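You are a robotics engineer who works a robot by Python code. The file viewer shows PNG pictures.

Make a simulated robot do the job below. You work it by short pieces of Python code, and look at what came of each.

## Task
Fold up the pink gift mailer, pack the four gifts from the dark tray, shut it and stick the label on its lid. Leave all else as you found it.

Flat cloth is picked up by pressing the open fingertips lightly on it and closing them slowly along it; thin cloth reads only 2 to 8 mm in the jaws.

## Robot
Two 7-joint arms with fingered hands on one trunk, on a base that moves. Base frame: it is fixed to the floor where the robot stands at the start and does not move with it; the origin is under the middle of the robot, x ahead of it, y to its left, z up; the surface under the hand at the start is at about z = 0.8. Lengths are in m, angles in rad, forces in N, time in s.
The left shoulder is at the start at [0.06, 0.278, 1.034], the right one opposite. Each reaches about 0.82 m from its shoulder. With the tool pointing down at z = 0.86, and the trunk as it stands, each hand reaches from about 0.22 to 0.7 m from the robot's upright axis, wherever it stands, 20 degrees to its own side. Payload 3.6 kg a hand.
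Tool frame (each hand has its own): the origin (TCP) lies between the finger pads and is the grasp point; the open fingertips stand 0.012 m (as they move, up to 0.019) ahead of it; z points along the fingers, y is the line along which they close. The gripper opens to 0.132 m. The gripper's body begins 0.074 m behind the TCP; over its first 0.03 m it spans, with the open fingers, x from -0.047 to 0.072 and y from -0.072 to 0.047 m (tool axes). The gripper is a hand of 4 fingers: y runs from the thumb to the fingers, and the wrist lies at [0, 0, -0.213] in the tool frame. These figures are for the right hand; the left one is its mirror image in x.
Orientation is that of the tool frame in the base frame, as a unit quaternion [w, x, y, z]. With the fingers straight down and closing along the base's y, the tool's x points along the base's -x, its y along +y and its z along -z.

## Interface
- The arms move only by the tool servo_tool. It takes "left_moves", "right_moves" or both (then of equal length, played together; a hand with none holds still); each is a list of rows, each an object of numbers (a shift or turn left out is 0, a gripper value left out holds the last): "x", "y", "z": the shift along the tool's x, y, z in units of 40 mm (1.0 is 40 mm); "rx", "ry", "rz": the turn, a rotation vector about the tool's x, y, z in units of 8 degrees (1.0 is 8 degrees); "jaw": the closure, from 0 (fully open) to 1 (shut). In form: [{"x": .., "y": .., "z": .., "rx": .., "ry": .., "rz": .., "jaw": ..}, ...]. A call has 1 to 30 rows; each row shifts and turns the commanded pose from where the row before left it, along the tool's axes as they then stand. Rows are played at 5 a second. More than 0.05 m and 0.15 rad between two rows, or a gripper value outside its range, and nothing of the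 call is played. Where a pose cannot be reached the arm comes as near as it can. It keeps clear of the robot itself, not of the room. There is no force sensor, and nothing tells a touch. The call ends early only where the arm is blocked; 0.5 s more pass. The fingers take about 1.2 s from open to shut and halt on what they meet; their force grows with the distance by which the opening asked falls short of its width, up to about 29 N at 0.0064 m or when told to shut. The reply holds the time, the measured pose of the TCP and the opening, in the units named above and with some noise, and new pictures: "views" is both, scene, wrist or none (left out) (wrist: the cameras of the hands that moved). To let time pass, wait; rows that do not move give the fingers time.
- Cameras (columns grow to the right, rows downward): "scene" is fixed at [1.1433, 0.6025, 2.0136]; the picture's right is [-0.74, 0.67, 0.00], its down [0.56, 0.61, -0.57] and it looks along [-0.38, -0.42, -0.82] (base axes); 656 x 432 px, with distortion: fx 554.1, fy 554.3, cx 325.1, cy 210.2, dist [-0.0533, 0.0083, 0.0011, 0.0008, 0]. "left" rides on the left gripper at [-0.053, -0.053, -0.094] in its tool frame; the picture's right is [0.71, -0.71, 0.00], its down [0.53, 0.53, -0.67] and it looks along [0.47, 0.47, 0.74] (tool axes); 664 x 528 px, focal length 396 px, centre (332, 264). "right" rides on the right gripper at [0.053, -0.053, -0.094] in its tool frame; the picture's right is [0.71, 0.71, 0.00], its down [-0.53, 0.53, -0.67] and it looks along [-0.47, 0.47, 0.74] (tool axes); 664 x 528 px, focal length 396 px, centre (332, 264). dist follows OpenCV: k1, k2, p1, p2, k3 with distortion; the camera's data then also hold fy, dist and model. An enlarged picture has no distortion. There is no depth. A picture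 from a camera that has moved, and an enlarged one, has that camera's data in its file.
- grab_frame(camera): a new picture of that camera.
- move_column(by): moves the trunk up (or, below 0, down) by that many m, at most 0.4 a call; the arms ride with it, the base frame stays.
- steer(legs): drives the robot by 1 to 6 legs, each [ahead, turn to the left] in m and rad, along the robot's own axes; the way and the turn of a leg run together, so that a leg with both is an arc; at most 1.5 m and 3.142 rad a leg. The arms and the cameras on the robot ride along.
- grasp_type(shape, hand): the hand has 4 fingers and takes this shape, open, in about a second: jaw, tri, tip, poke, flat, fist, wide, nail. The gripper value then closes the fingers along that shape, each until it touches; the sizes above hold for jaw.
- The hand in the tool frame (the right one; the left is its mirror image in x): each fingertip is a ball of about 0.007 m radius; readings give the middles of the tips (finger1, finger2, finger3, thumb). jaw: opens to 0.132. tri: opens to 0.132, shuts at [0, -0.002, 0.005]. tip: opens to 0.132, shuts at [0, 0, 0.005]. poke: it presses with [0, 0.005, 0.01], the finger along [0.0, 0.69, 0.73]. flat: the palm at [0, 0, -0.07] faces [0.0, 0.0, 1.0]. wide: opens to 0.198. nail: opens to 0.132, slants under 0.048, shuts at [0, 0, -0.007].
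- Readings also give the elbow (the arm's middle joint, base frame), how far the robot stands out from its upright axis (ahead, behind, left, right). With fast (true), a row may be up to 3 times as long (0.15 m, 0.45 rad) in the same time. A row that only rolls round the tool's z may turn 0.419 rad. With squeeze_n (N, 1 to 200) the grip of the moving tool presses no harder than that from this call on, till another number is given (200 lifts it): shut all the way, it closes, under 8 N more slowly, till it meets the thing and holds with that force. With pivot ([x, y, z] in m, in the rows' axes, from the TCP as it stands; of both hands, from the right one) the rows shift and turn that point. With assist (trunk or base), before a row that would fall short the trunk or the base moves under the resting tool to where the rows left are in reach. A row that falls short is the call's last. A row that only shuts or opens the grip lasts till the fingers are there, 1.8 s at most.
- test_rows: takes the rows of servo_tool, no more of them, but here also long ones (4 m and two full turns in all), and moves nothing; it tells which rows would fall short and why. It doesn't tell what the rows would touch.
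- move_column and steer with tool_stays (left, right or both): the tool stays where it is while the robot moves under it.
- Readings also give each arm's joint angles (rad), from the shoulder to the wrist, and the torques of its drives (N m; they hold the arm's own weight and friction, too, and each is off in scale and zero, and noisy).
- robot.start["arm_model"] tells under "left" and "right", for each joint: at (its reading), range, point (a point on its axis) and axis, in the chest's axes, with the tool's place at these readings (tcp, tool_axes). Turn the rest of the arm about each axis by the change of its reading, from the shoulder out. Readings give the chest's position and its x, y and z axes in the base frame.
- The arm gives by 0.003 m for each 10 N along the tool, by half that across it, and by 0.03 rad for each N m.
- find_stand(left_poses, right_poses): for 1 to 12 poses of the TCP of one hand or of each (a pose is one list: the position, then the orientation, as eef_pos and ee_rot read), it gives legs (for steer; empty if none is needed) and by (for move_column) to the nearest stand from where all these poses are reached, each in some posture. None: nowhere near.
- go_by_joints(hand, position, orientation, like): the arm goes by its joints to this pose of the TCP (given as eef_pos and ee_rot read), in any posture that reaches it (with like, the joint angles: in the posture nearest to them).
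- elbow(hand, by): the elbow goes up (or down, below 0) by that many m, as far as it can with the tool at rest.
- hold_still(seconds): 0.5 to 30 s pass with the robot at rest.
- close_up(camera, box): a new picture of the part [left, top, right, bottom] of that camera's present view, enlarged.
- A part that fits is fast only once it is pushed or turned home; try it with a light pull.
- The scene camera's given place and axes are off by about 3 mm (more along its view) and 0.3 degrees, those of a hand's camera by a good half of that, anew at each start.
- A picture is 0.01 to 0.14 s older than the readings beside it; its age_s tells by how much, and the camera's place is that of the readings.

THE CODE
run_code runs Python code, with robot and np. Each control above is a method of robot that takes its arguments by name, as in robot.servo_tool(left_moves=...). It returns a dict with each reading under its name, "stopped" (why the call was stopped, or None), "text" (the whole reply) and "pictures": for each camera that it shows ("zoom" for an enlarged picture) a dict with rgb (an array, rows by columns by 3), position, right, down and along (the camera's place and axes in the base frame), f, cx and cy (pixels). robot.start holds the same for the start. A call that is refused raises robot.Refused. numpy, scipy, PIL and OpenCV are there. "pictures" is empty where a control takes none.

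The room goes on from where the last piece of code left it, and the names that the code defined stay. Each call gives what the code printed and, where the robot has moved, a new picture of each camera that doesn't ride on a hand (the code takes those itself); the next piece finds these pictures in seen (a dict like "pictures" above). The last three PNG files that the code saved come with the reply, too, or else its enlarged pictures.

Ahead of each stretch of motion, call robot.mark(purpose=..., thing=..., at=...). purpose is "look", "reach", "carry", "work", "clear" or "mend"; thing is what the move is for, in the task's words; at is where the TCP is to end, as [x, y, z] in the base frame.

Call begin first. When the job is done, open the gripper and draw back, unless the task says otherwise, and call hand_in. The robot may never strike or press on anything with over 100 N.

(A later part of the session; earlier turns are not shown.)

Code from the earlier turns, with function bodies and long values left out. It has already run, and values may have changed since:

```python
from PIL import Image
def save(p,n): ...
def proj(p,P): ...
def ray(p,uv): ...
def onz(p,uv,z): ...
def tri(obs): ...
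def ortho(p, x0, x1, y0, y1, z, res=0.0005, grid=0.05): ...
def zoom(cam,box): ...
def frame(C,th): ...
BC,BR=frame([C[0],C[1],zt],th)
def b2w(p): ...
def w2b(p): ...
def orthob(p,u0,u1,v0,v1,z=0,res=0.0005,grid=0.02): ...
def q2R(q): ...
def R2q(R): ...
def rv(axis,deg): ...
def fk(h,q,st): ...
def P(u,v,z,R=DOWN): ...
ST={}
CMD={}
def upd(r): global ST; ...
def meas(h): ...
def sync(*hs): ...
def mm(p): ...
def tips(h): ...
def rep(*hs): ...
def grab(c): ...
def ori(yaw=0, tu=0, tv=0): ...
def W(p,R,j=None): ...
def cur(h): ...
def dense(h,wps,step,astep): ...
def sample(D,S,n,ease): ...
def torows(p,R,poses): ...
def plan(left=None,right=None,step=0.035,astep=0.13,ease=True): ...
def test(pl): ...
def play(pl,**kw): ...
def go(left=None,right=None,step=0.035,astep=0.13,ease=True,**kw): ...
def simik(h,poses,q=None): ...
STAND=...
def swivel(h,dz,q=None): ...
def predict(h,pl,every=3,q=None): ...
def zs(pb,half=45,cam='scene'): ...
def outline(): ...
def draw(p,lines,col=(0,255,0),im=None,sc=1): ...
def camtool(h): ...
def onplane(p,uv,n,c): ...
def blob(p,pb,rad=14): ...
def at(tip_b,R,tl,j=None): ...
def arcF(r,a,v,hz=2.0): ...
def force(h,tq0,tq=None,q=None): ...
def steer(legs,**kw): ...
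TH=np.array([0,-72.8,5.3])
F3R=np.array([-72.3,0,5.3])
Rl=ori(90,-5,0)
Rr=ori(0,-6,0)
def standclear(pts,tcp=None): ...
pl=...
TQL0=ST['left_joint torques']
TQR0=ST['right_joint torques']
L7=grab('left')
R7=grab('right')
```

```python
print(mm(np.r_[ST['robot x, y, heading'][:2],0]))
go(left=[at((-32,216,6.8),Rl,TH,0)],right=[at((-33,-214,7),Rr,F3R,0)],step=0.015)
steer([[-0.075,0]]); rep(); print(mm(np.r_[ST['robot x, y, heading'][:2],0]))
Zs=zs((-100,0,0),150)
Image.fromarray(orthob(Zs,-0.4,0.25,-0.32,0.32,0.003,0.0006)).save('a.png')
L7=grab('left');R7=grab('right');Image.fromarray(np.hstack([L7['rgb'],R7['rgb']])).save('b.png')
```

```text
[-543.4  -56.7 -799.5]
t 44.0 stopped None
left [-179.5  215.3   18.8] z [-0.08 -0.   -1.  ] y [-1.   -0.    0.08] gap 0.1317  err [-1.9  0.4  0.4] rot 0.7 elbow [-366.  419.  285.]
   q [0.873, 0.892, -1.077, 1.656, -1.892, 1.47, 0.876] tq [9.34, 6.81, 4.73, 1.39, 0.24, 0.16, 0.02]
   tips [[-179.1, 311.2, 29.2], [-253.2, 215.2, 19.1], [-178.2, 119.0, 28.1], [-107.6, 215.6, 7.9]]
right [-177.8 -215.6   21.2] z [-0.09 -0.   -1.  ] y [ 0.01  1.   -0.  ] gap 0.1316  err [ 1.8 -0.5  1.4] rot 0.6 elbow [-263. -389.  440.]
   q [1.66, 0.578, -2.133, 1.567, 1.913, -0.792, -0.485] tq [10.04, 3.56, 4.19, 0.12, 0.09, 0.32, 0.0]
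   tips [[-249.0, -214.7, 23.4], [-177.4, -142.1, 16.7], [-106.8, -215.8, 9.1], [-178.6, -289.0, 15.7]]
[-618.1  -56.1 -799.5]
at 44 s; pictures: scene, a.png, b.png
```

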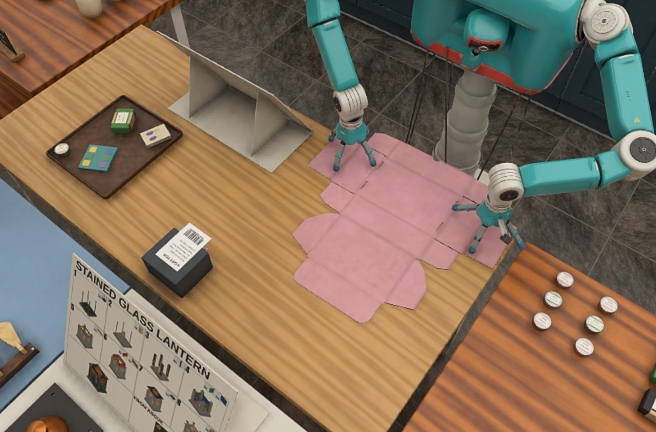

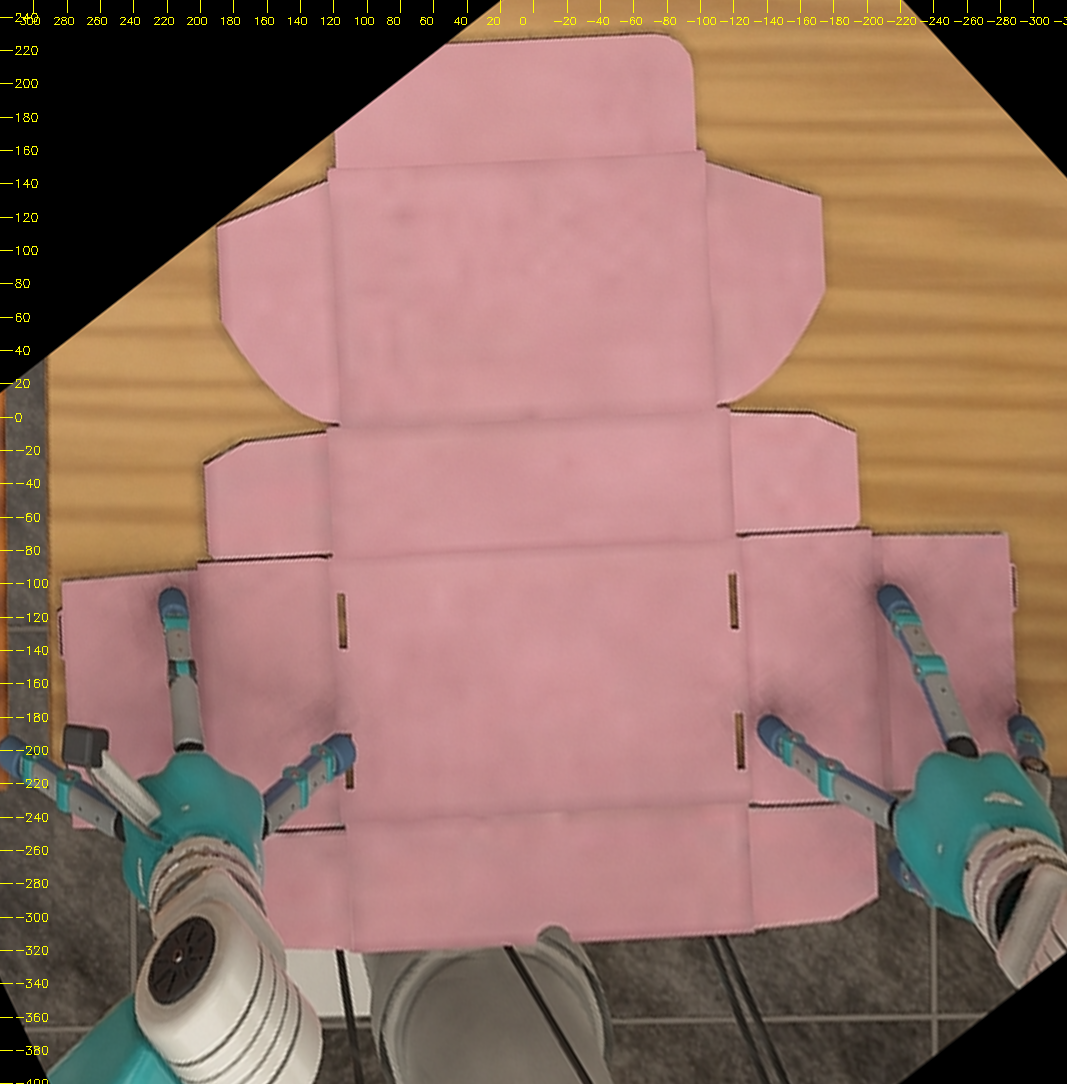

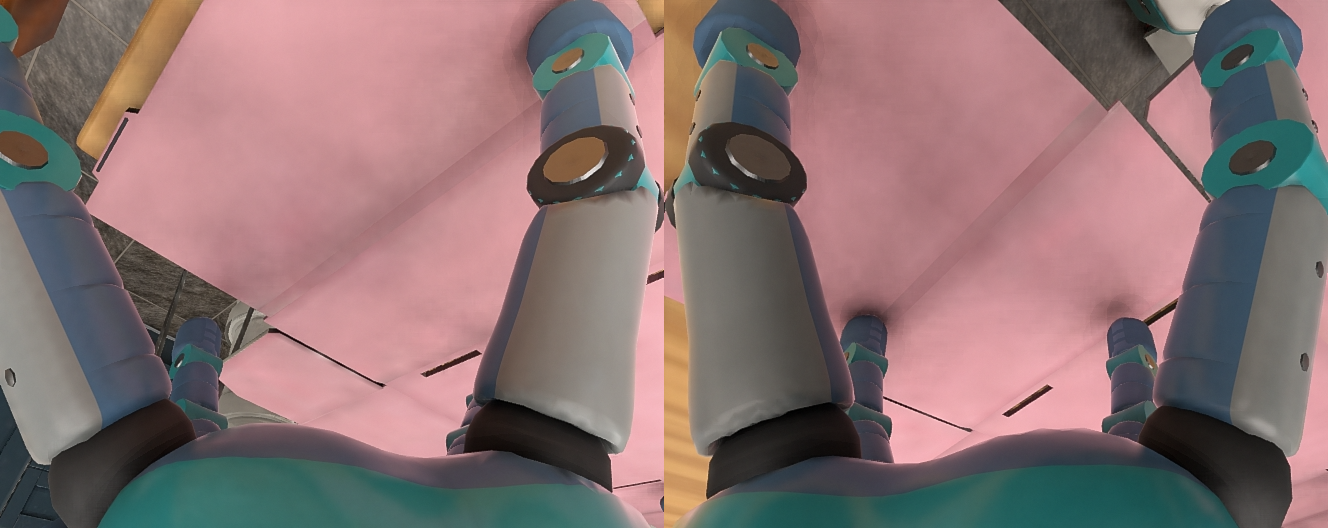

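```python
TC,TR=BC.copy(),BR.copy()   # table frame = old box frame
STANDW=b2w(STAND/1000)
def t2w(p): return TC+np.array(p,float)/1000@TR.T
def w2t(p): return ((np.array(p,float)-TC)@TR*1000).round(1)
zt=0.7985
def fitpose(obs):
    # obs: (picture, pixel, model point mm)
    A=np.array([m[:2] for p,q,m in obs])/1000; B=np.array([onz(p,q,zt+m[2]/1000)[:2] for p,q,m in obs])
    a0,b0=A.mean(0),B.mean(0); A_,B_=A-a0,B-b0
    th=np.arctan2((A_[:,0]*B_[:,1]-A_[:,1]*B_[:,0]).sum(),(A_*B_).sum())
    R=np.array([[np.cos(th),-np.sin(th)],[np.sin(th),np.cos(th)]]); c=b0-R@a0
    print('pose',c.round(4),np.degrees(th).round(2),'table',w2t([*c,zt]),'res',((A@R.T+c-B)*1000).round(1).tolist())
    return c,th
def setbox(c,th):
    global BC,BR,STAND
    BC,BR=frame([c[0],c[1],zt],th); STAND=w2b(STANDW)*1000
c,th_=fitpose([(L7,(451,363),(-42.5,117.5,3)),(R7,(1027-664,401),(42.5,-117.5,3))])
setbox(c,th_)
def OL(): return [[(u,v,3) for u,v,z in l] for l in outline()]
Image.fromarray(np.hstack([draw(L7,OL()),draw(R7,OL())])).save('b.png')
Image.fromarray(draw(Zs,OL(),sc=2)).save('a.png')
print('table edge in box frame',[mm(t2w((-220,v,0))) for v in(-288,0,288)])
rep()
```

```text
pose [0.3837 0.1016] 12.16 table [-157.8   -7.    -1. ] res [[-0.5, 0.9], [0.5, -0.9]]
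table edge in box frame [array([ -75.2, -277.8,    1. ]), array([-61.8,   9.8,   1. ]), array([-48.5, 297.5,   1. ])]
t 44.0 stopped None
left [-11.4 223.   19.8] z [-0.08  0.   -1.  ] y [-1.    0.04  0.08] gap 0.1317  err [-1.9  0.5  0.4] rot 0.7 elbow [-188.  435.  286.]
   q [0.873, 0.892, -1.077, 1.656, -1.892, 1.47, 0.876] tq [9.34, 6.81, 4.73, 1.39, 0.24, 0.16, 0.02]
   tips [[-6.5, 318.8, 30.2], [-85.1, 226.3, 20.1], [-14.6, 126.8, 29.1], [60.5, 219.9, 8.9]]
right [ -29.7 -207.5   22.2] z [-0.09  0.   -1.  ] y [ 0.05  1.   -0.  ] gap 0.1316  err [ 1.8 -0.6  1.4] rot 0.6 elbow [-123. -376.  441.]
   q [1.66, 0.578, -2.133, 1.567, 1.913, -0.792, -0.485] tq [10.04, 3.56, 4.19, 0.12, 0.09, 0.32, 0.0]
   tips [[-100.7, -203.3, 24.4], [-25.8, -134.0, 17.7], [41.2, -210.9, 10.1], [-33.9, -280.8, 16.7]]
at 44 s; pictures: b.png, a.png
```

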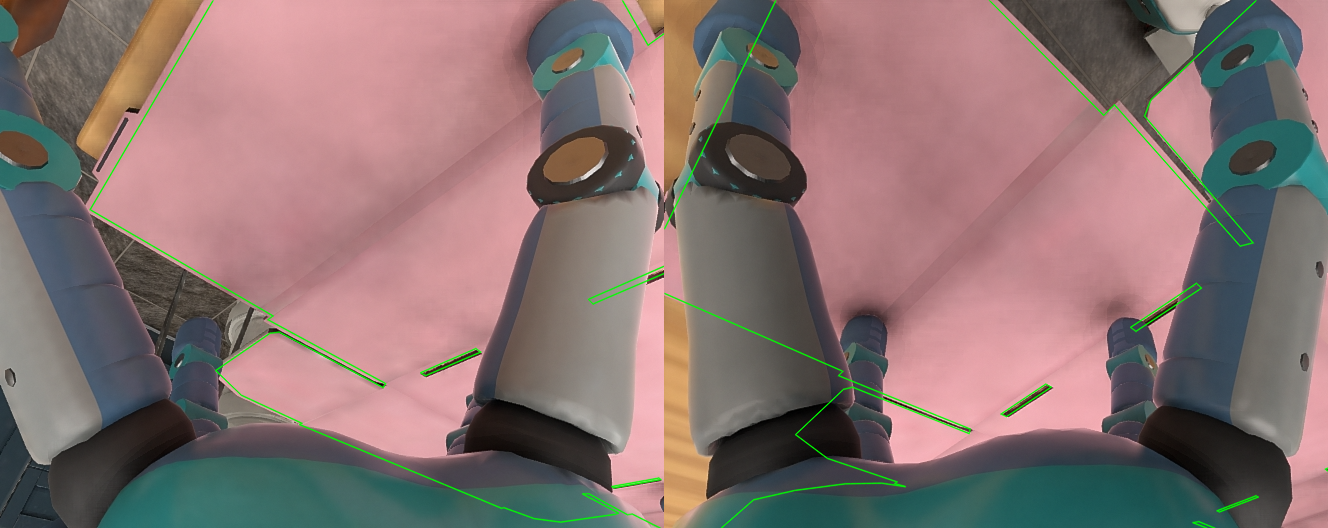

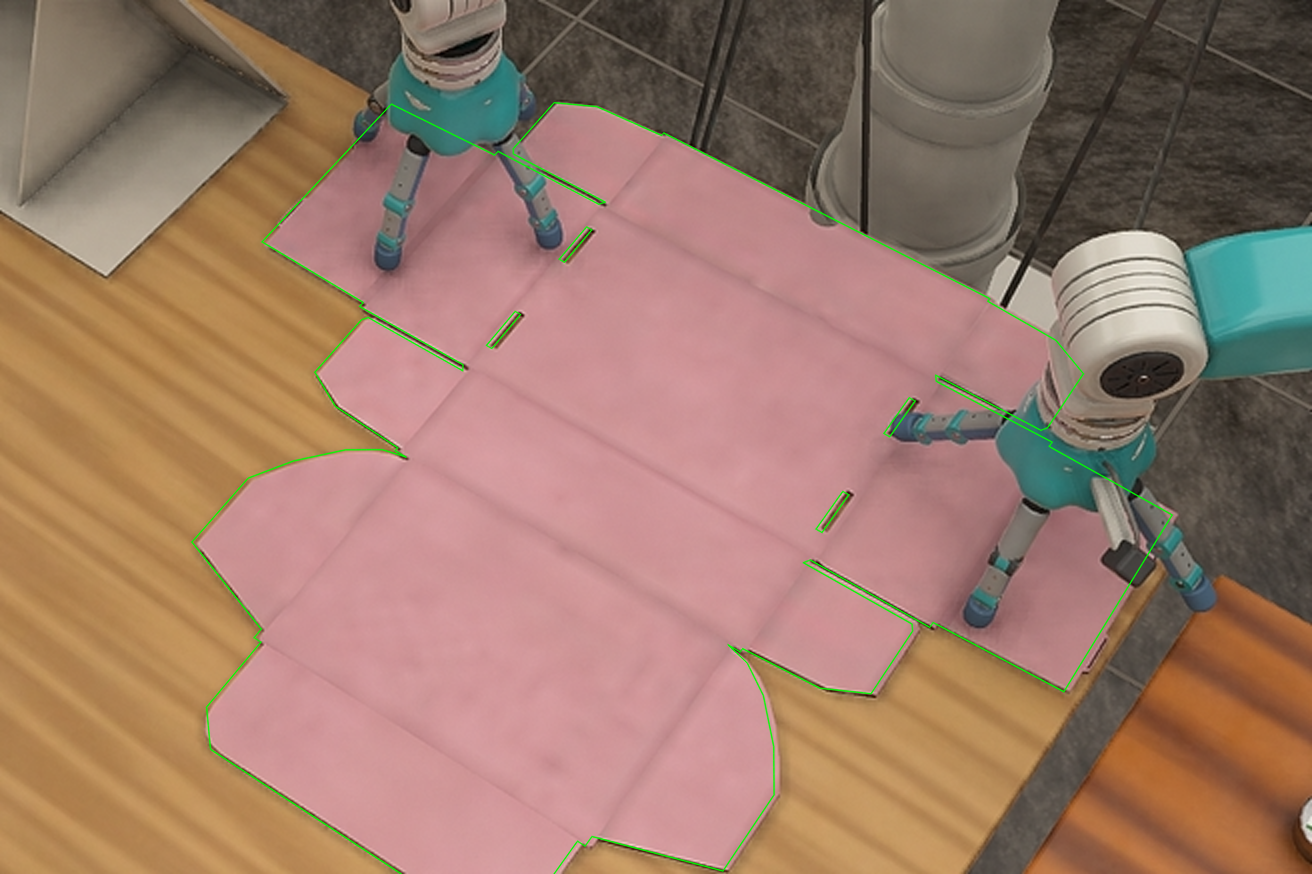

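```python
F2=np.array([0,73.0,5.3])
Rl=ori(90,35,0)
def edgeF(a,v,off=(-3.5,-10.7),r=77): 
    p=np.array(arcF(r,a,v,1.5)); return p+[off[0],0,off[1]]
pl=plan(left=[W((-30,200,60),ori(90,0,0),0),at((-175,110,30),Rl,F2,0),at((-172,100,-9),Rl,F2,0)],
        right=[W((-25,-190,50),ori(5,-4,0),0.1),W((18,-62,45),ori(45),0.7),W((20,-60,19),ori(45),0.7)])
test(pl); predict('left',pl,4)
robot.mark(purpose='reach',thing='front wall of the pink gift mailer',at=list(pl['left'][-1][0]))
play(pl); rep(); TQL0=ST['left_joint torques'];TQR0=ST['right_joint torques']
L8=grab('left');R8=grab('right');Image.fromarray(np.hstack([draw(L8,OL()),draw(R8,OL())])).save('b.png')
```

```text
left 10 rows: every row is in reach
right 10 rows: every row is in reach
0 [-16. 216.  31.] elbow [-186.  435.  290.] q [ 0.88  0.89 -1.07  1.7  -1.9   1.48  0.93] err 0 stand 569
4 [-75. 154.  68.] elbow [-195.  438.  279.] q [ 0.84  0.89 -1.14  2.23 -2.36  1.56  1.47] err 0 stand 547
8 [-116.  103.   47.] elbow [-180.  386.  242.] q [ 0.86  0.69 -1.49  2.33 -2.86  1.73  1.8 ] err 4 stand 528
9 [-115.  100.   37.] elbow [-172.  379.  250.] q [ 0.9   0.68 -1.56  2.3  -2.86  1.69  1.86] err 4 stand 523
t 46.9 stopped None
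left [-116.6   99.7   37.7] z [ 0.58 -0.   -0.81] y [-0.81 -0.01 -0.58] gap 0.1323  err [-1.3 -0.3  0.5] rot 0.8 elbow [-156.  368.  268.]
   q [0.988, 0.679, -1.648, 2.314, -2.861, 1.681, 1.965] tq [8.18, 4.15, 4.48, 3.31, -0.19, 0.13, -0.08]
   tips [[-123.5, 195.6, 45.6], [-173.1, 99.1, -9.5], [-121.0, 3.4, 46.1], [-53.8, 100.1, 76.1]]
right [ 21.1 -59.7  19.5] z [ 0.01 -0.   -1.  ] y [-0.71  0.7  -0.01] gap 0.0397  err [1.1 0.3 0.5] rot 0.8 elbow [-119. -260.  390.]
   q [1.59, 0.185, -1.93, 1.098, 1.861, -0.974, -1.258] tq [12.23, 5.38, 5.37, -0.95, -0.04, -0.02, 0.04]
   tips [[3.4, -78.4, 14.6], [2.0, -41.1, 14.1], [39.6, -42.0, 14.4], [39.2, -78.1, 15.2]]
at 47 s; pictures: scene, b.png
```

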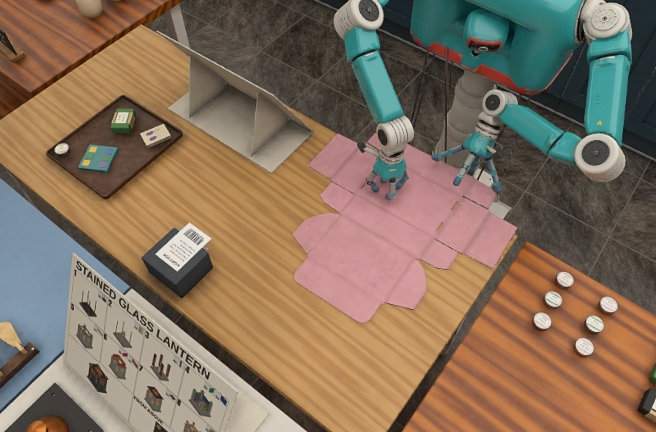

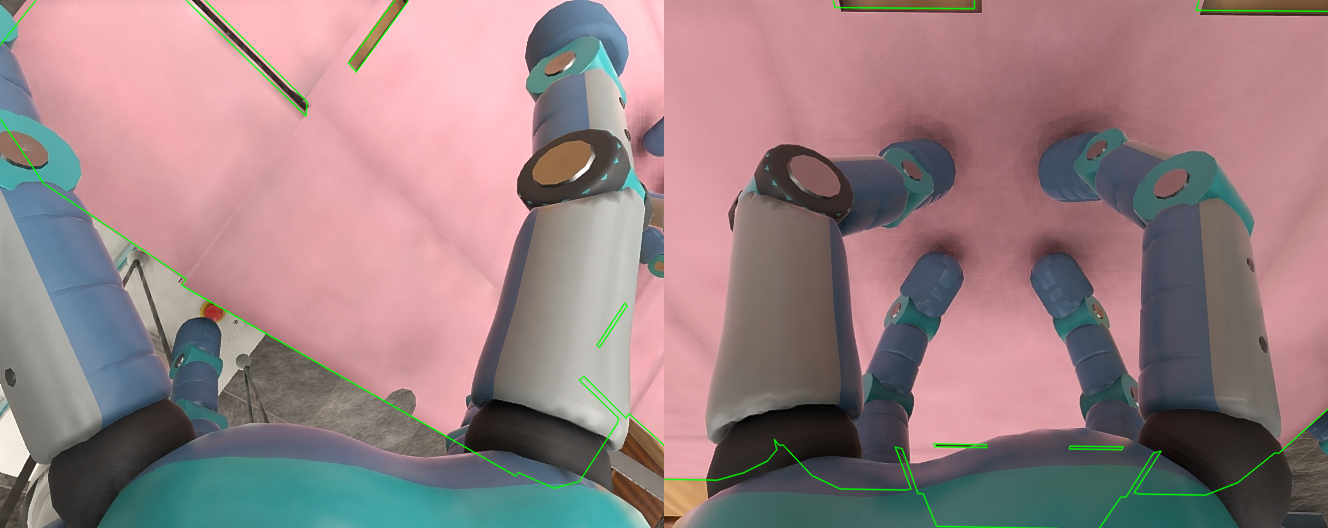

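```python
robot.mark(purpose='work',thing='fold up the front wall of the pink gift mailer',at=list(at(edgeF(110,100),Rl,F2)[0]))
go(left=[at((-166,100,-9),Rl,F2,0)],right=[W((20,-60,12.5),ori(45))],step=0.006)
pl=plan(left=[at(edgeF(a_,100),Rl,F2,0) for a_ in (2,10,20,30,40,50)],step=0.009); test(pl); play(pl)
rep(); print(force('left',TQL0),force('right',TQR0))
L8=grab('left');save(L8,'a.png')
b=zs((-120,30,20),70);save(b,'b.png')
```

```text
left 11 rows: every row is in reach
t 50.3 stopped None
left [-76.7 101.4  97. ] z [ 0.58 -0.   -0.81] y [-0.81 -0.01 -0.58] gap 0.1323  err [-2.5  1.4  1. ] rot 0.8 elbow [-140.  381.  312.]
   q [1.098, 0.761, -1.487, 2.346, -2.655, 1.663, 1.873] tq [9.39, 4.35, 5.25, 2.52, -0.22, 0.16, -0.04]
   tips [[-83.6, 197.3, 104.9], [-133.3, 100.8, 49.8], [-81.1, 5.2, 105.4], [-13.9, 101.8, 135.4]]
right [ 22.1 -58.5  18.2] z [ 0.01  0.   -1.  ] y [-0.71  0.7  -0.01] gap 0.0391  err [2.1 1.5 5.7] rot 0.6 elbow [-121. -262.  383.]
   q [1.58, 0.18, -1.925, 1.08, 1.862, -0.979, -1.272] tq [8.56, 4.16, 3.06, -0.51, -0.06, -0.02, -0.03]
   tips [[4.1, -76.9, 11.7], [2.9, -39.8, 12.9], [40.5, -40.8, 13.1], [40.1, -76.9, 13.8]]
[ 1.5 -0.2  0.4] [ 0.5 -0.2 -9.1]
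at 50 s; pictures: scene, a.png, b.png
```

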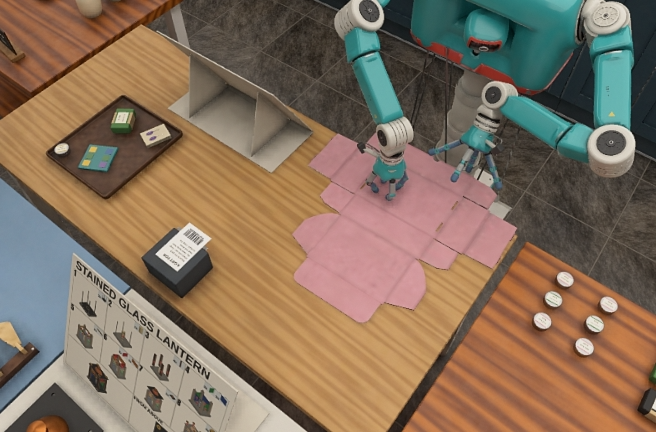

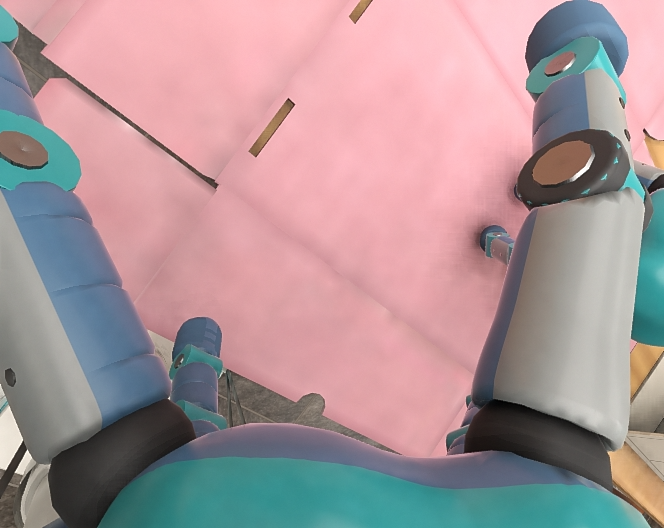

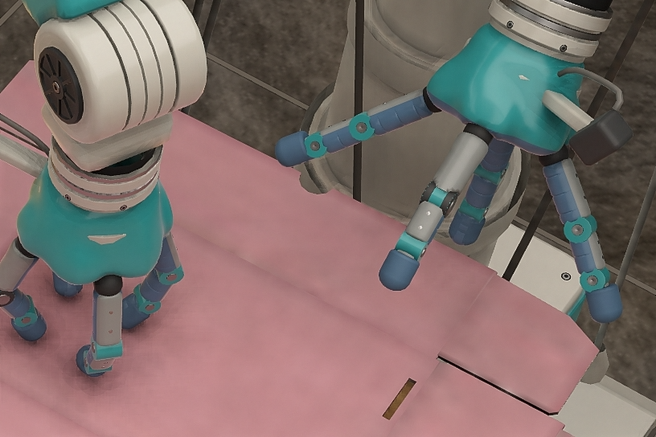

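```python
HZ=1.5
def hinge(p0,axis,deg):
    R=rv(axis,deg); T=np.eye(4); T[:3,:3]=R; T[:3,3]=np.array(p0)-R@np.array(p0,float); return T
def ap(T,pts): 
    pts=np.atleast_2d(np.array(pts,float)); return pts@T[:3,:3].T+T[:3,3]
ANG=dict(F=0,B=0,lid=0,tuck=0,eFL=0,eFR=0,eBL=0,eBR=0,dL=0,dR=0,oL=0,sL=0,iL=0,oR=0,sR=0,iR=0)
def panels(z=3.0,**kw):
    A={**ANG,**kw}; out={}
    def pl_(T,pts): return ap(T,[(u,v,z) for u,v in pts+[pts[0]]])
    I=np.eye(4); out['base']=pl_(I,[(-79,-123),(-79,123),(79,123),(79,-123)])
    TF=hinge((-79,0,HZ),(0,1,0),A['F']); TB=hinge((79,0,HZ),(0,-1,0),A['B'])
    out['F']=pl_(TF,[(-79,-121),(-157.5,-121),(-157.5,121),(-79,121)]); out['B']=pl_(TB,[(79,-121),(157.5,-121),(157.5,121),(79,121)])
    TL=TB@hinge((158,0,HZ),(0,-1,0),A['lid']); out['lid']=pl_(TL,[(158,-113),(313,-113),(313,113),(158,113)])
    TT=TL@hinge((313,0,HZ),(0,-1,0),A['tuck']); out['tuck']=pl_(TT,[(313,-108),(365,-108),(379,-102),(385,-88),(385,88),(379,102),(365,108),(313,108)])
    for sg,n in((1,'L'),(-1,'R')):
        for su,T0,k in((-1,TF,'eF'),(1,TB,'eB')):
            T=T0@hinge((0,121*sg,HZ),(sg,0,0),A[k+n])
            out[k+n]=pl_(T,[(su*u,sg*v) for u,v in[(155.3,121),(152.2,170),(138.4,195.5),(88,195.5),(84,193),(84,121)]])
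        T=TL@hinge((0,113*sg,HZ),(sg,0,0),A['d'+n]); out['d'+n]=pl_(T,[(u,sg*v) for u,v in[(160,113),(162,128),(175,146),(200,167),(226,182),(282,182),(306,113)]])
        T1=hinge((0,123.5*sg,HZ),(sg,0,0),A['o'+n]); out['o'+n]=pl_(T1,[(-80,123.5*sg),(-80,202.5*sg),(80,202.5*sg),(80,123.5*sg)])
        T2=T1@hinge((0,202.5*sg,HZ),(sg,0,0),A['s'+n]); out['s'+n]=pl_(T2,[(-76,202.5*sg),(-76,208.7*sg),(76,208.7*sg),(76,202.5*sg)])
        T3=T2@hinge((0,208.7*sg,HZ),(sg,0,0),A['i'+n]); out['i'+n]=pl_(T3,[(u,v*sg) for u,v in[(-76,208.7),(-73.5,285),(-56,285),(-56,288.5),(-29,288.5),(-29,285),(29,285),(29,288.5),(56,288.5),(56,285),(73.5,285),(76,208.7)]])
        for su in(1,-1): out['slot%d%s'%(su,n)]=pl_(I,[(26*su,115.7*sg),(59*su,115.7*sg),(59*su,119.8*sg),(26*su,119.8*sg)])
    return out
def show(p,sc=1,**kw): return draw(p,list(panels(**kw).values()),sc=sc)
Image.fromarray(show(L8,2)).save('a.png');Image.fromarray(show(b,2)).save('b.png')
```

```text
at 50 s; pictures: a.png, b.png
```

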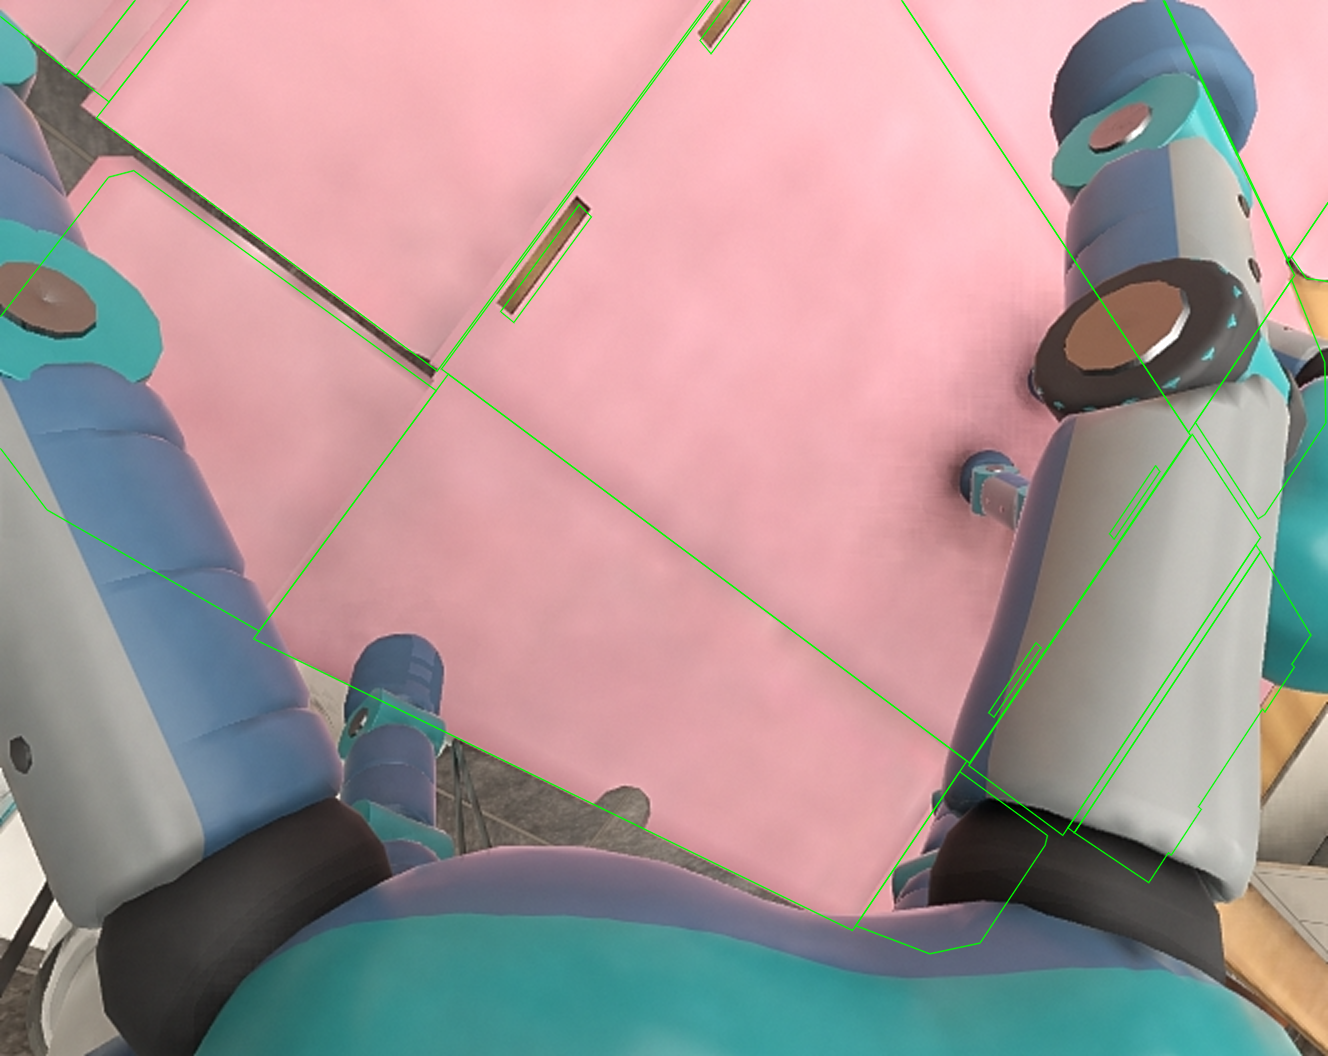

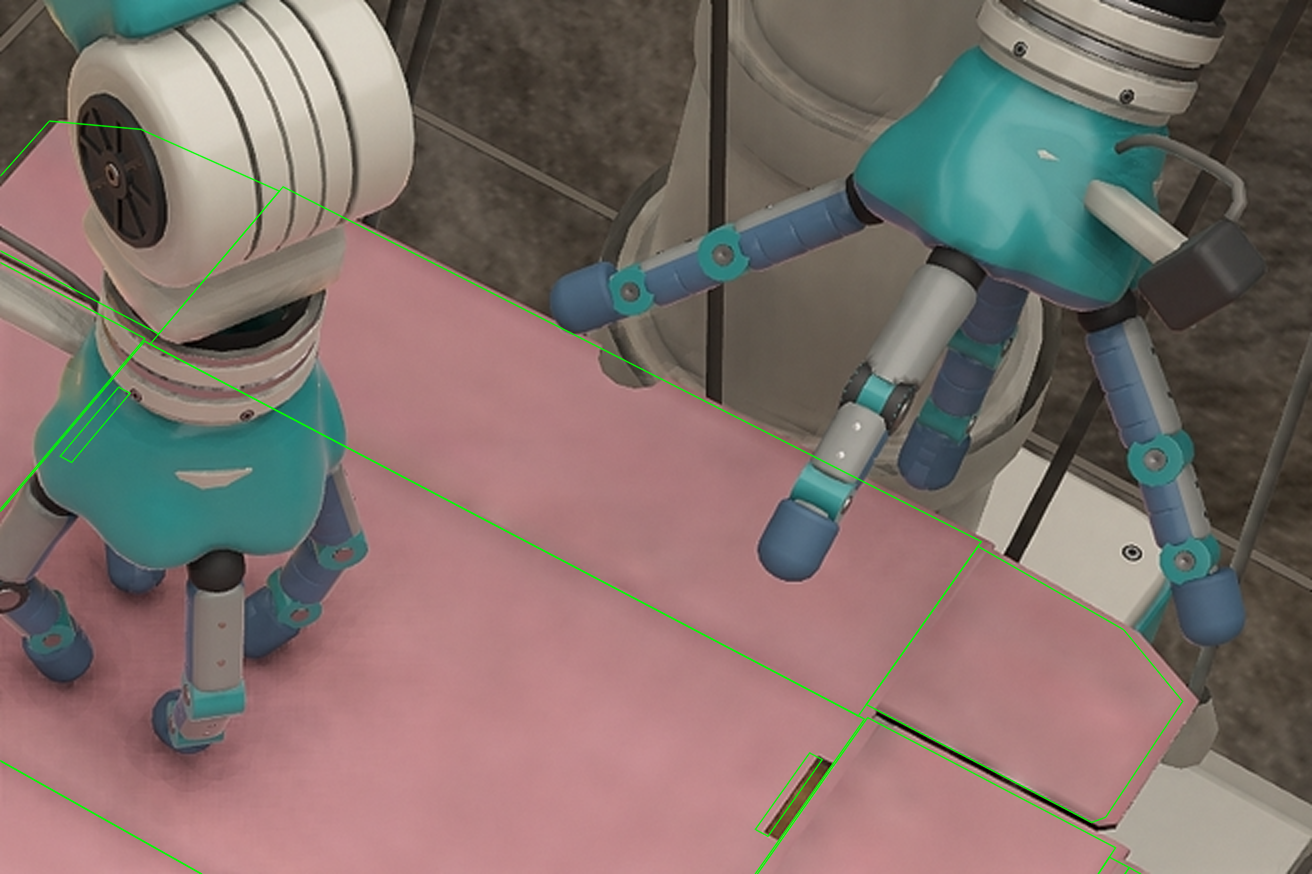

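```python
Rl=ori(90,30,0); F2h=np.array([0,46.3,5.6])
def wallF(rho,n,a,v):
    a=np.radians(a); return np.array([-79-rho*np.cos(a)+n*np.sin(a),v,HZ+rho*np.sin(a)+n*np.cos(a)])
robot.mark(purpose='mend',thing='front wall of the pink gift mailer',at=list(at((-150,102,-20),Rl,F2h)[0]))
pl=plan(left=[at((-172,102,25),Rl,F2h,0.4),at((-174,102,-12),Rl,F2h,0.4),at((-162,102,-21),Rl,F2h,0.4)],step=0.015); test(pl); play(pl)
print(ST['left_fingertips'],tips('left').tolist()); TQL0=ST['left_joint torques']
robot.mark(purpose='work',thing='fold up the front wall of the pink gift mailer',at=list(at(wallF(62,-9,50,102),Rl,F2h)[0]))
pl=plan(left=[at(wallF(rho,n,a_,102),Rl,F2h,0.4) for rho,n,a_ in ((68,-22,0),(64,-20,8),(62,-16,20),(61,-12,32),(60,-9,45))],step=0.008); test(pl); play(pl)
rep(); print(force('left',TQL0),force('right',TQR0),ST['left_fingertips'])
L8=grab('left');Image.fromarray(show(L8,1,F=45)).save('a.png')
b=zs((-120,30,20),70);Image.fromarray(show(b,1,F=45)).save('b.png')
```

```text
left 11 rows: every row is in reach
[[-0.0959, 0.0002, -0.0106], [0.0001, 0.0461, 0.0054], [0.0907, 0.0001, -0.0059], [0.0002, -0.0455, 0.005]] [[-134.9, 199.1, 16.6], [-165.6, 102.8, -20.3], [-131.2, 12.5, 13.0], [-87.0, 103.3, 26.7]]
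left 12 rows: every row is in reach
t 55.9 stopped None
left [-93.2 103.3  64.4] z [ 0.51  0.   -0.86] y [-0.86 -0.   -0.51] gap 0.0802  err [-2.7  1.3 -1.2] rot 0.7 elbow [-146.  383.  301.]
   q [1.072, 0.749, -1.536, 2.309, -2.63, 1.604, 1.883] tq [11.07, 4.27, 7.79, 2.05, -0.87, 0.06, 0.1]
   tips [[-99.0, 199.2, 73.4], [-132.0, 103.2, 34.5], [-95.6, 10.9, 69.5], [-51.5, 103.2, 83.3]]
right [ 24.  -58.1  18.4] z [ 0.01  0.   -1.  ] y [-0.71  0.71 -0.01] gap 0.0395  err [4.  1.9 5.9] rot 0.7 elbow [-118. -257.  386.]
   q [1.58, 0.182, -1.92, 1.075, 1.864, -0.979, -1.276] tq [7.31, 2.53, 1.16, 0.76, 0.06, -0.66, 0.02]
   tips [[4.9, -77.1, 12.2], [6.2, -39.3, 13.5], [42.6, -40.5, 13.3], [42.0, -76.5, 14.0]]
[ 4.8 -2.2  2.1] [ -2.2  -1.8 -11.6] [[-0.0959, 0.0002, -0.0106], [0.0001, 0.0486, 0.0059], [0.0924, -0.0003, -0.0057], [0.0002, -0.0455, 0.005]]
at 56 s; pictures: scene, a.png, b.png
```

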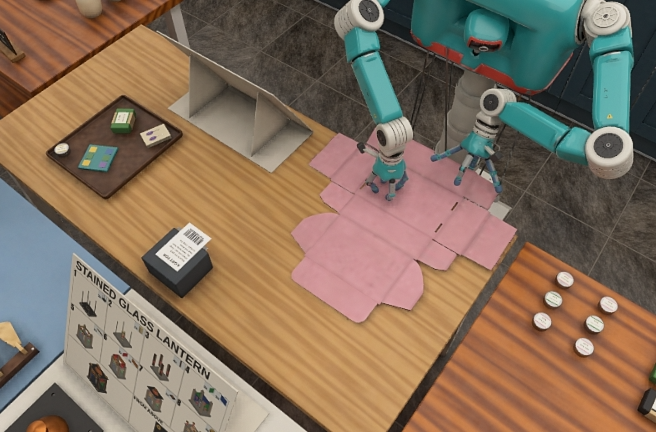

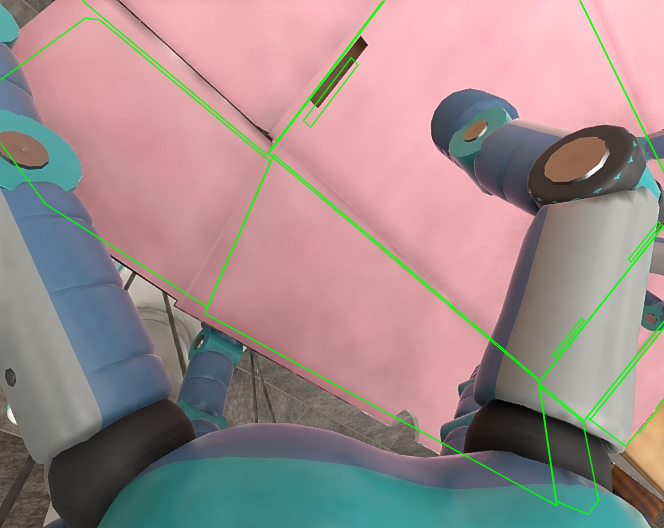

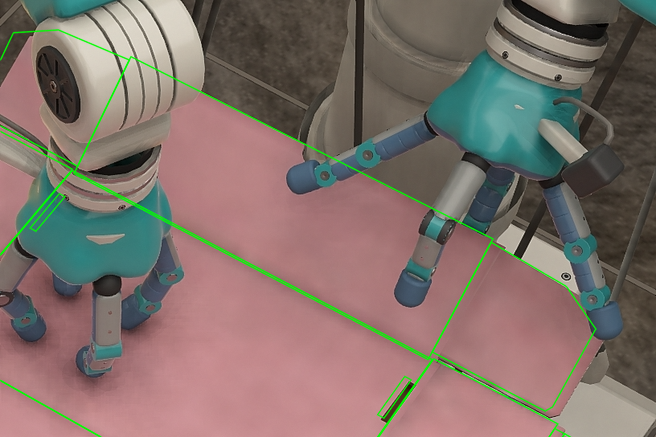

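```python
go(right=[W((20,-60,8.5),ori(45))])
print(force('left',TQL0),force('right',TQR0))
Zs=zs((60,0,0),150); Image.fromarray(show(Zs,2,F=42)).save('a.png')
R8=grab('right');L8=grab('left');Image.fromarray(np.hstack([L8['rgb'],R8['rgb']])).save('b.png')
```

```text
[ 3.1 -2.6  3.3] [ -0.5  -0.9 -15.1]
at 57 s; pictures: scene, a.png, b.png
```

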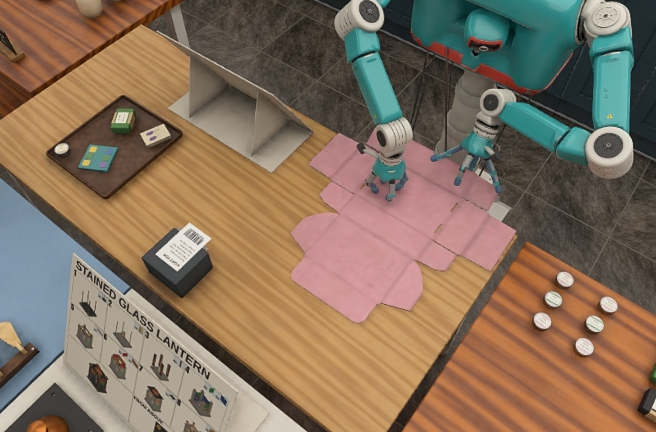

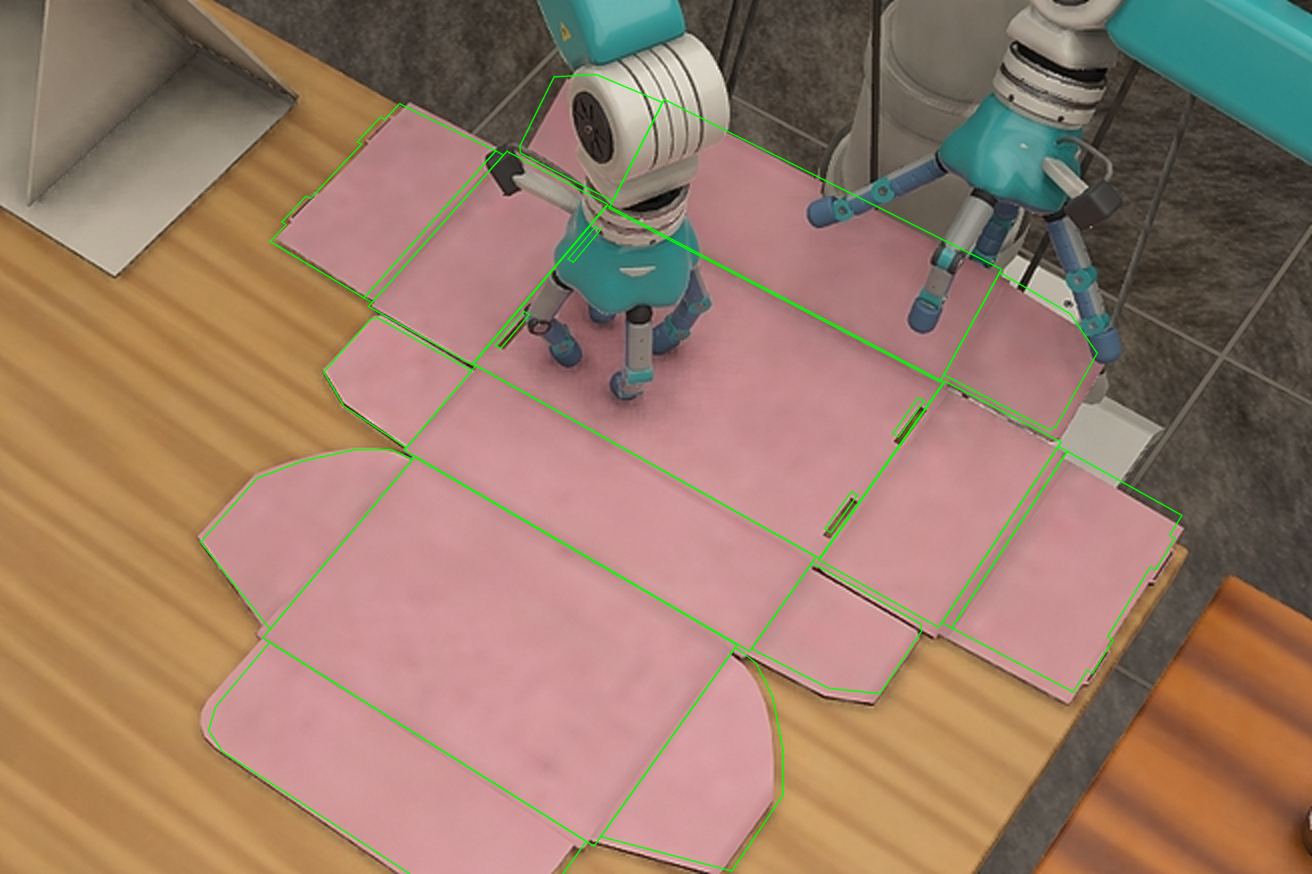

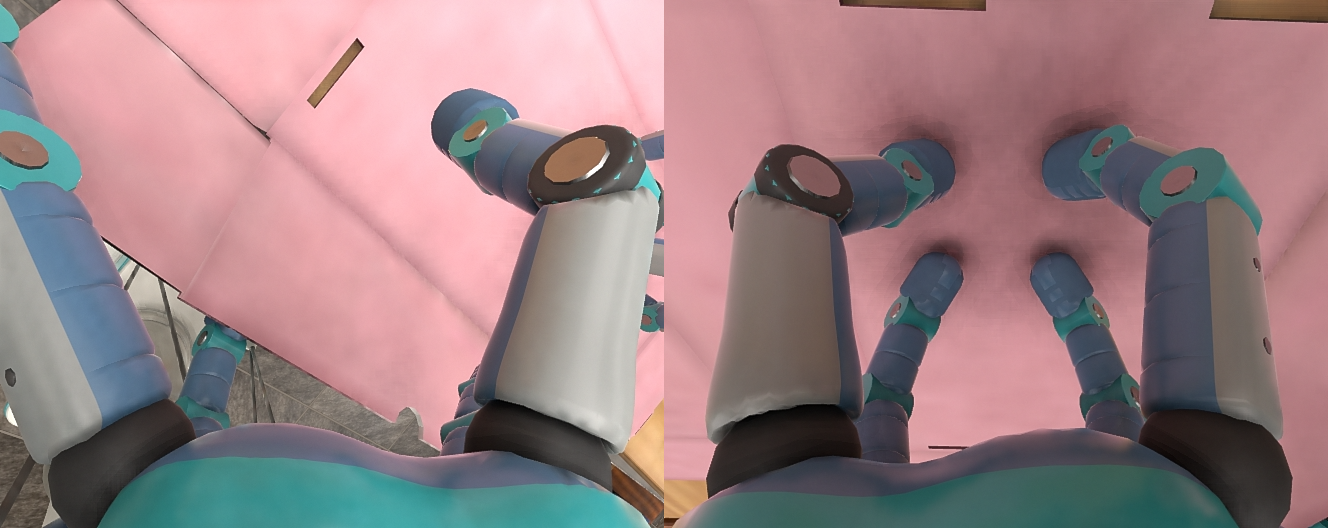

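```python
c,th_=fitpose([(L8,(336,73),(-42.5,117.7,3)),(R8,(985-664,11),(26,-115.7,3)),(R8,(840-664,6),(59,-115.7,3)),(R8,(1209-664,19),(-26,-115.7,3))])
HOLD=CMD['right']
setbox(c,th_)
def push_down(h,dz): return (CMD[h][0]+[0,0,-dz/1000],CMD[h][1],None)
go(right=[push_down('right',4)])
robot.mark(purpose='work',thing='fold up the front wall of the pink gift mailer',at=list(at(wallF(62,-9,110,104),Rl,F2h)[0]))
pl=plan(left=[at(wallF(rho,n,a_,104),Rl,F2h,0.4) for rho,n,a_ in ((60,-7,55),(60,-6,70),(60,-6,85),(61,-6,100),(62,-6,110))],step=0.012); test(pl); play(pl)
rep(); print(force('left',TQL0),force('right',TQR0),ST['left_fingertips'])
b=zs((-80,90,40),55);Image.fromarray(show(b,1,F=108)).save('b.png'); bF1=b
L8=grab('left');Image.fromarray(show(L8,1,F=108)).save('a.png')
```

```text
pose [0.3873 0.1042] 10.66 table [-153.7   -5.    -1. ] res [[-0.2, 0.5], [0.2, -0.1], [0.2, -0.1], [-0.2, -0.3]]
left 9 rows: every row is in reach
t 59.3 stopped None
left [-32.5 104.3  91.5] z [ 0.51 -0.   -0.86] y [-0.86 -0.01 -0.51] gap 0.0786  err [-6.3  0.3  1.7] rot 0.7 elbow [-156.  391.  340.]
   q [1.157, 0.824, -1.45, 2.161, -2.478, 1.433, 1.705] tq [11.34, 7.22, 6.94, -0.35, -0.88, 0.38, -0.13]
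   tips [[-38.6, 200.2, 99.9], [-68.5, 103.7, 64.4], [-34.6, 11.9, 97.2], [9.3, 104.4, 110.3]]
right [ 21.5 -58.2  18.4] z [ 0.01  0.01 -1.  ] y [-0.72  0.69 -0.  ] gap 0.0391  err [ 4.   3.1 13.9] rot 0.7 elbow [-119. -266.  382.]
   q [1.566, 0.169, -1.916, 1.051, 1.862, -0.983, -1.286] tq [2.89, 1.46, -2.06, 1.74, -0.1, -0.48, -0.06]
   tips [[4.5, -75.9, 12.8], [3.2, -39.9, 13.7], [40.5, -38.3, 13.7], [39.8, -76.2, 13.9]]
[ 8.3  1.3 -0.2] [ -1.   -1.9 -23.5] [[-0.0959, 0.0002, -0.0106], [0.0002, 0.0448, 0.0051], [0.0924, -0.0003, -0.0057], [0.0002, -0.0455, 0.005]]
at 59 s; pictures: scene, b.png, a.png
```

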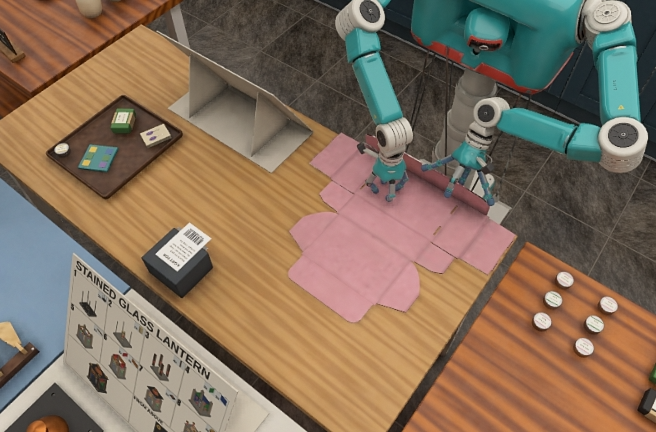

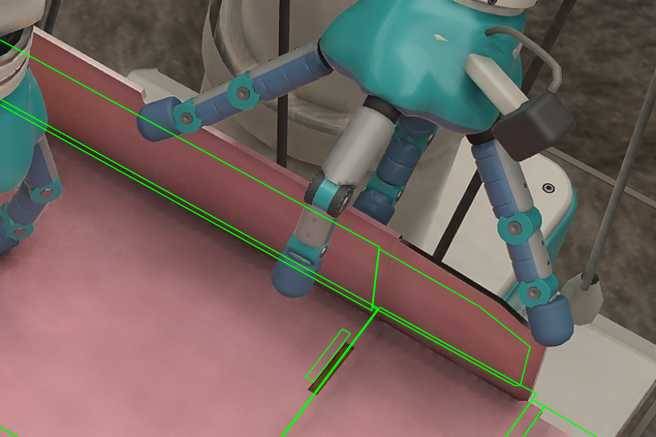

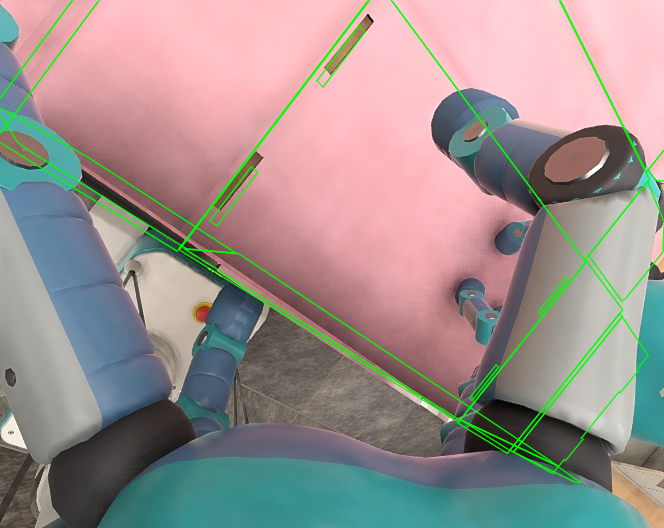

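```python
LOG=[]
_upd=upd
def upd(r):
    _upd(r); LOG.append({k:ST[k] for k in ST if 'joint' in k or 'chest' in k or 'eef' in k or k=='time'}); return r
def angle_of(p,uv,fn,lo=-20,hi=190):
    aa=np.arange(lo,hi,0.25); e=[np.linalg.norm(proj(p,b2w(np.array(fn(a_))/1000))[0]-uv) for a_ in aa]; i=int(np.argmin(e)); return aa[i],round(e[i],1)
c,th_=fitpose([(L8,(351,46),(42.5,117.7,3)),(L8,(240,182),(-42.5,117.7,3))]+[(grab('right'),(0,0),(0,0,0))][:0])
R8=grab('right'); save(R8,'c.png')
go(left=[at(wallF(60,-8,a_,104),Rl,F2h,0.4) for a_ in (90,70,50)],step=0.014)
rep(); print(force('left',TQL0),force('right',TQR0),ST['left_fingertips'])
b=zs((-80,90,40),55);save(b,'b.png')
L9=grab('left');save(L9,'a.png')
```

```text
pose [0.3907 0.1053] 8.85 table [-150.3   -4.5   -1. ] res [[0.2, 0.0], [-0.2, -0.0]]
t 61.9 stopped None
left [-90.6 105.9  69.1] z [ 0.51 -0.   -0.86] y [-0.86 -0.01 -0.51] gap 0.0795  err [-4.2  1.9 -1.2] rot 0.8 elbow [-159.  386.  315.]
   q [1.084, 0.789, -1.525, 2.302, -2.613, 1.552, 1.838] tq [9.81, 4.58, 4.97, 2.49, -0.2, 0.12, -0.05]
   tips [[-96.7, 201.8, 77.7], [-127.6, 105.7, 41.9], [-92.7, 13.6, 74.5], [-48.9, 106.0, 88.0]]
right [ 21.6 -58.1  18. ] z [ 0.01  0.   -1.  ] y [-0.72  0.69 -0.  ] gap 0.0404  err [ 4.1  3.2 13.5] rot 0.6 elbow [-118. -266.  380.]
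   q [1.569, 0.173, -1.916, 1.058, 1.861, -0.983, -1.283] tq [3.74, 0.66, -2.73, 1.55, -0.15, -0.45, 0.02]
   tips [[4.0, -77.6, 12.7], [2.1, -39.0, 13.5], [39.6, -39.3, 12.9], [40.0, -76.1, 13.5]]
[ 2.4 -0.4 -1. ] [ -0.7  -1.7 -23.4] [[-0.0959, 0.0002, -0.0106], [-0.0001, 0.0457, 0.0045], [0.0924, -0.0003, -0.0057], [0.0002, -0.0455, 0.005]]
at 62 s; pictures: scene, c.png, b.png, a.png
```

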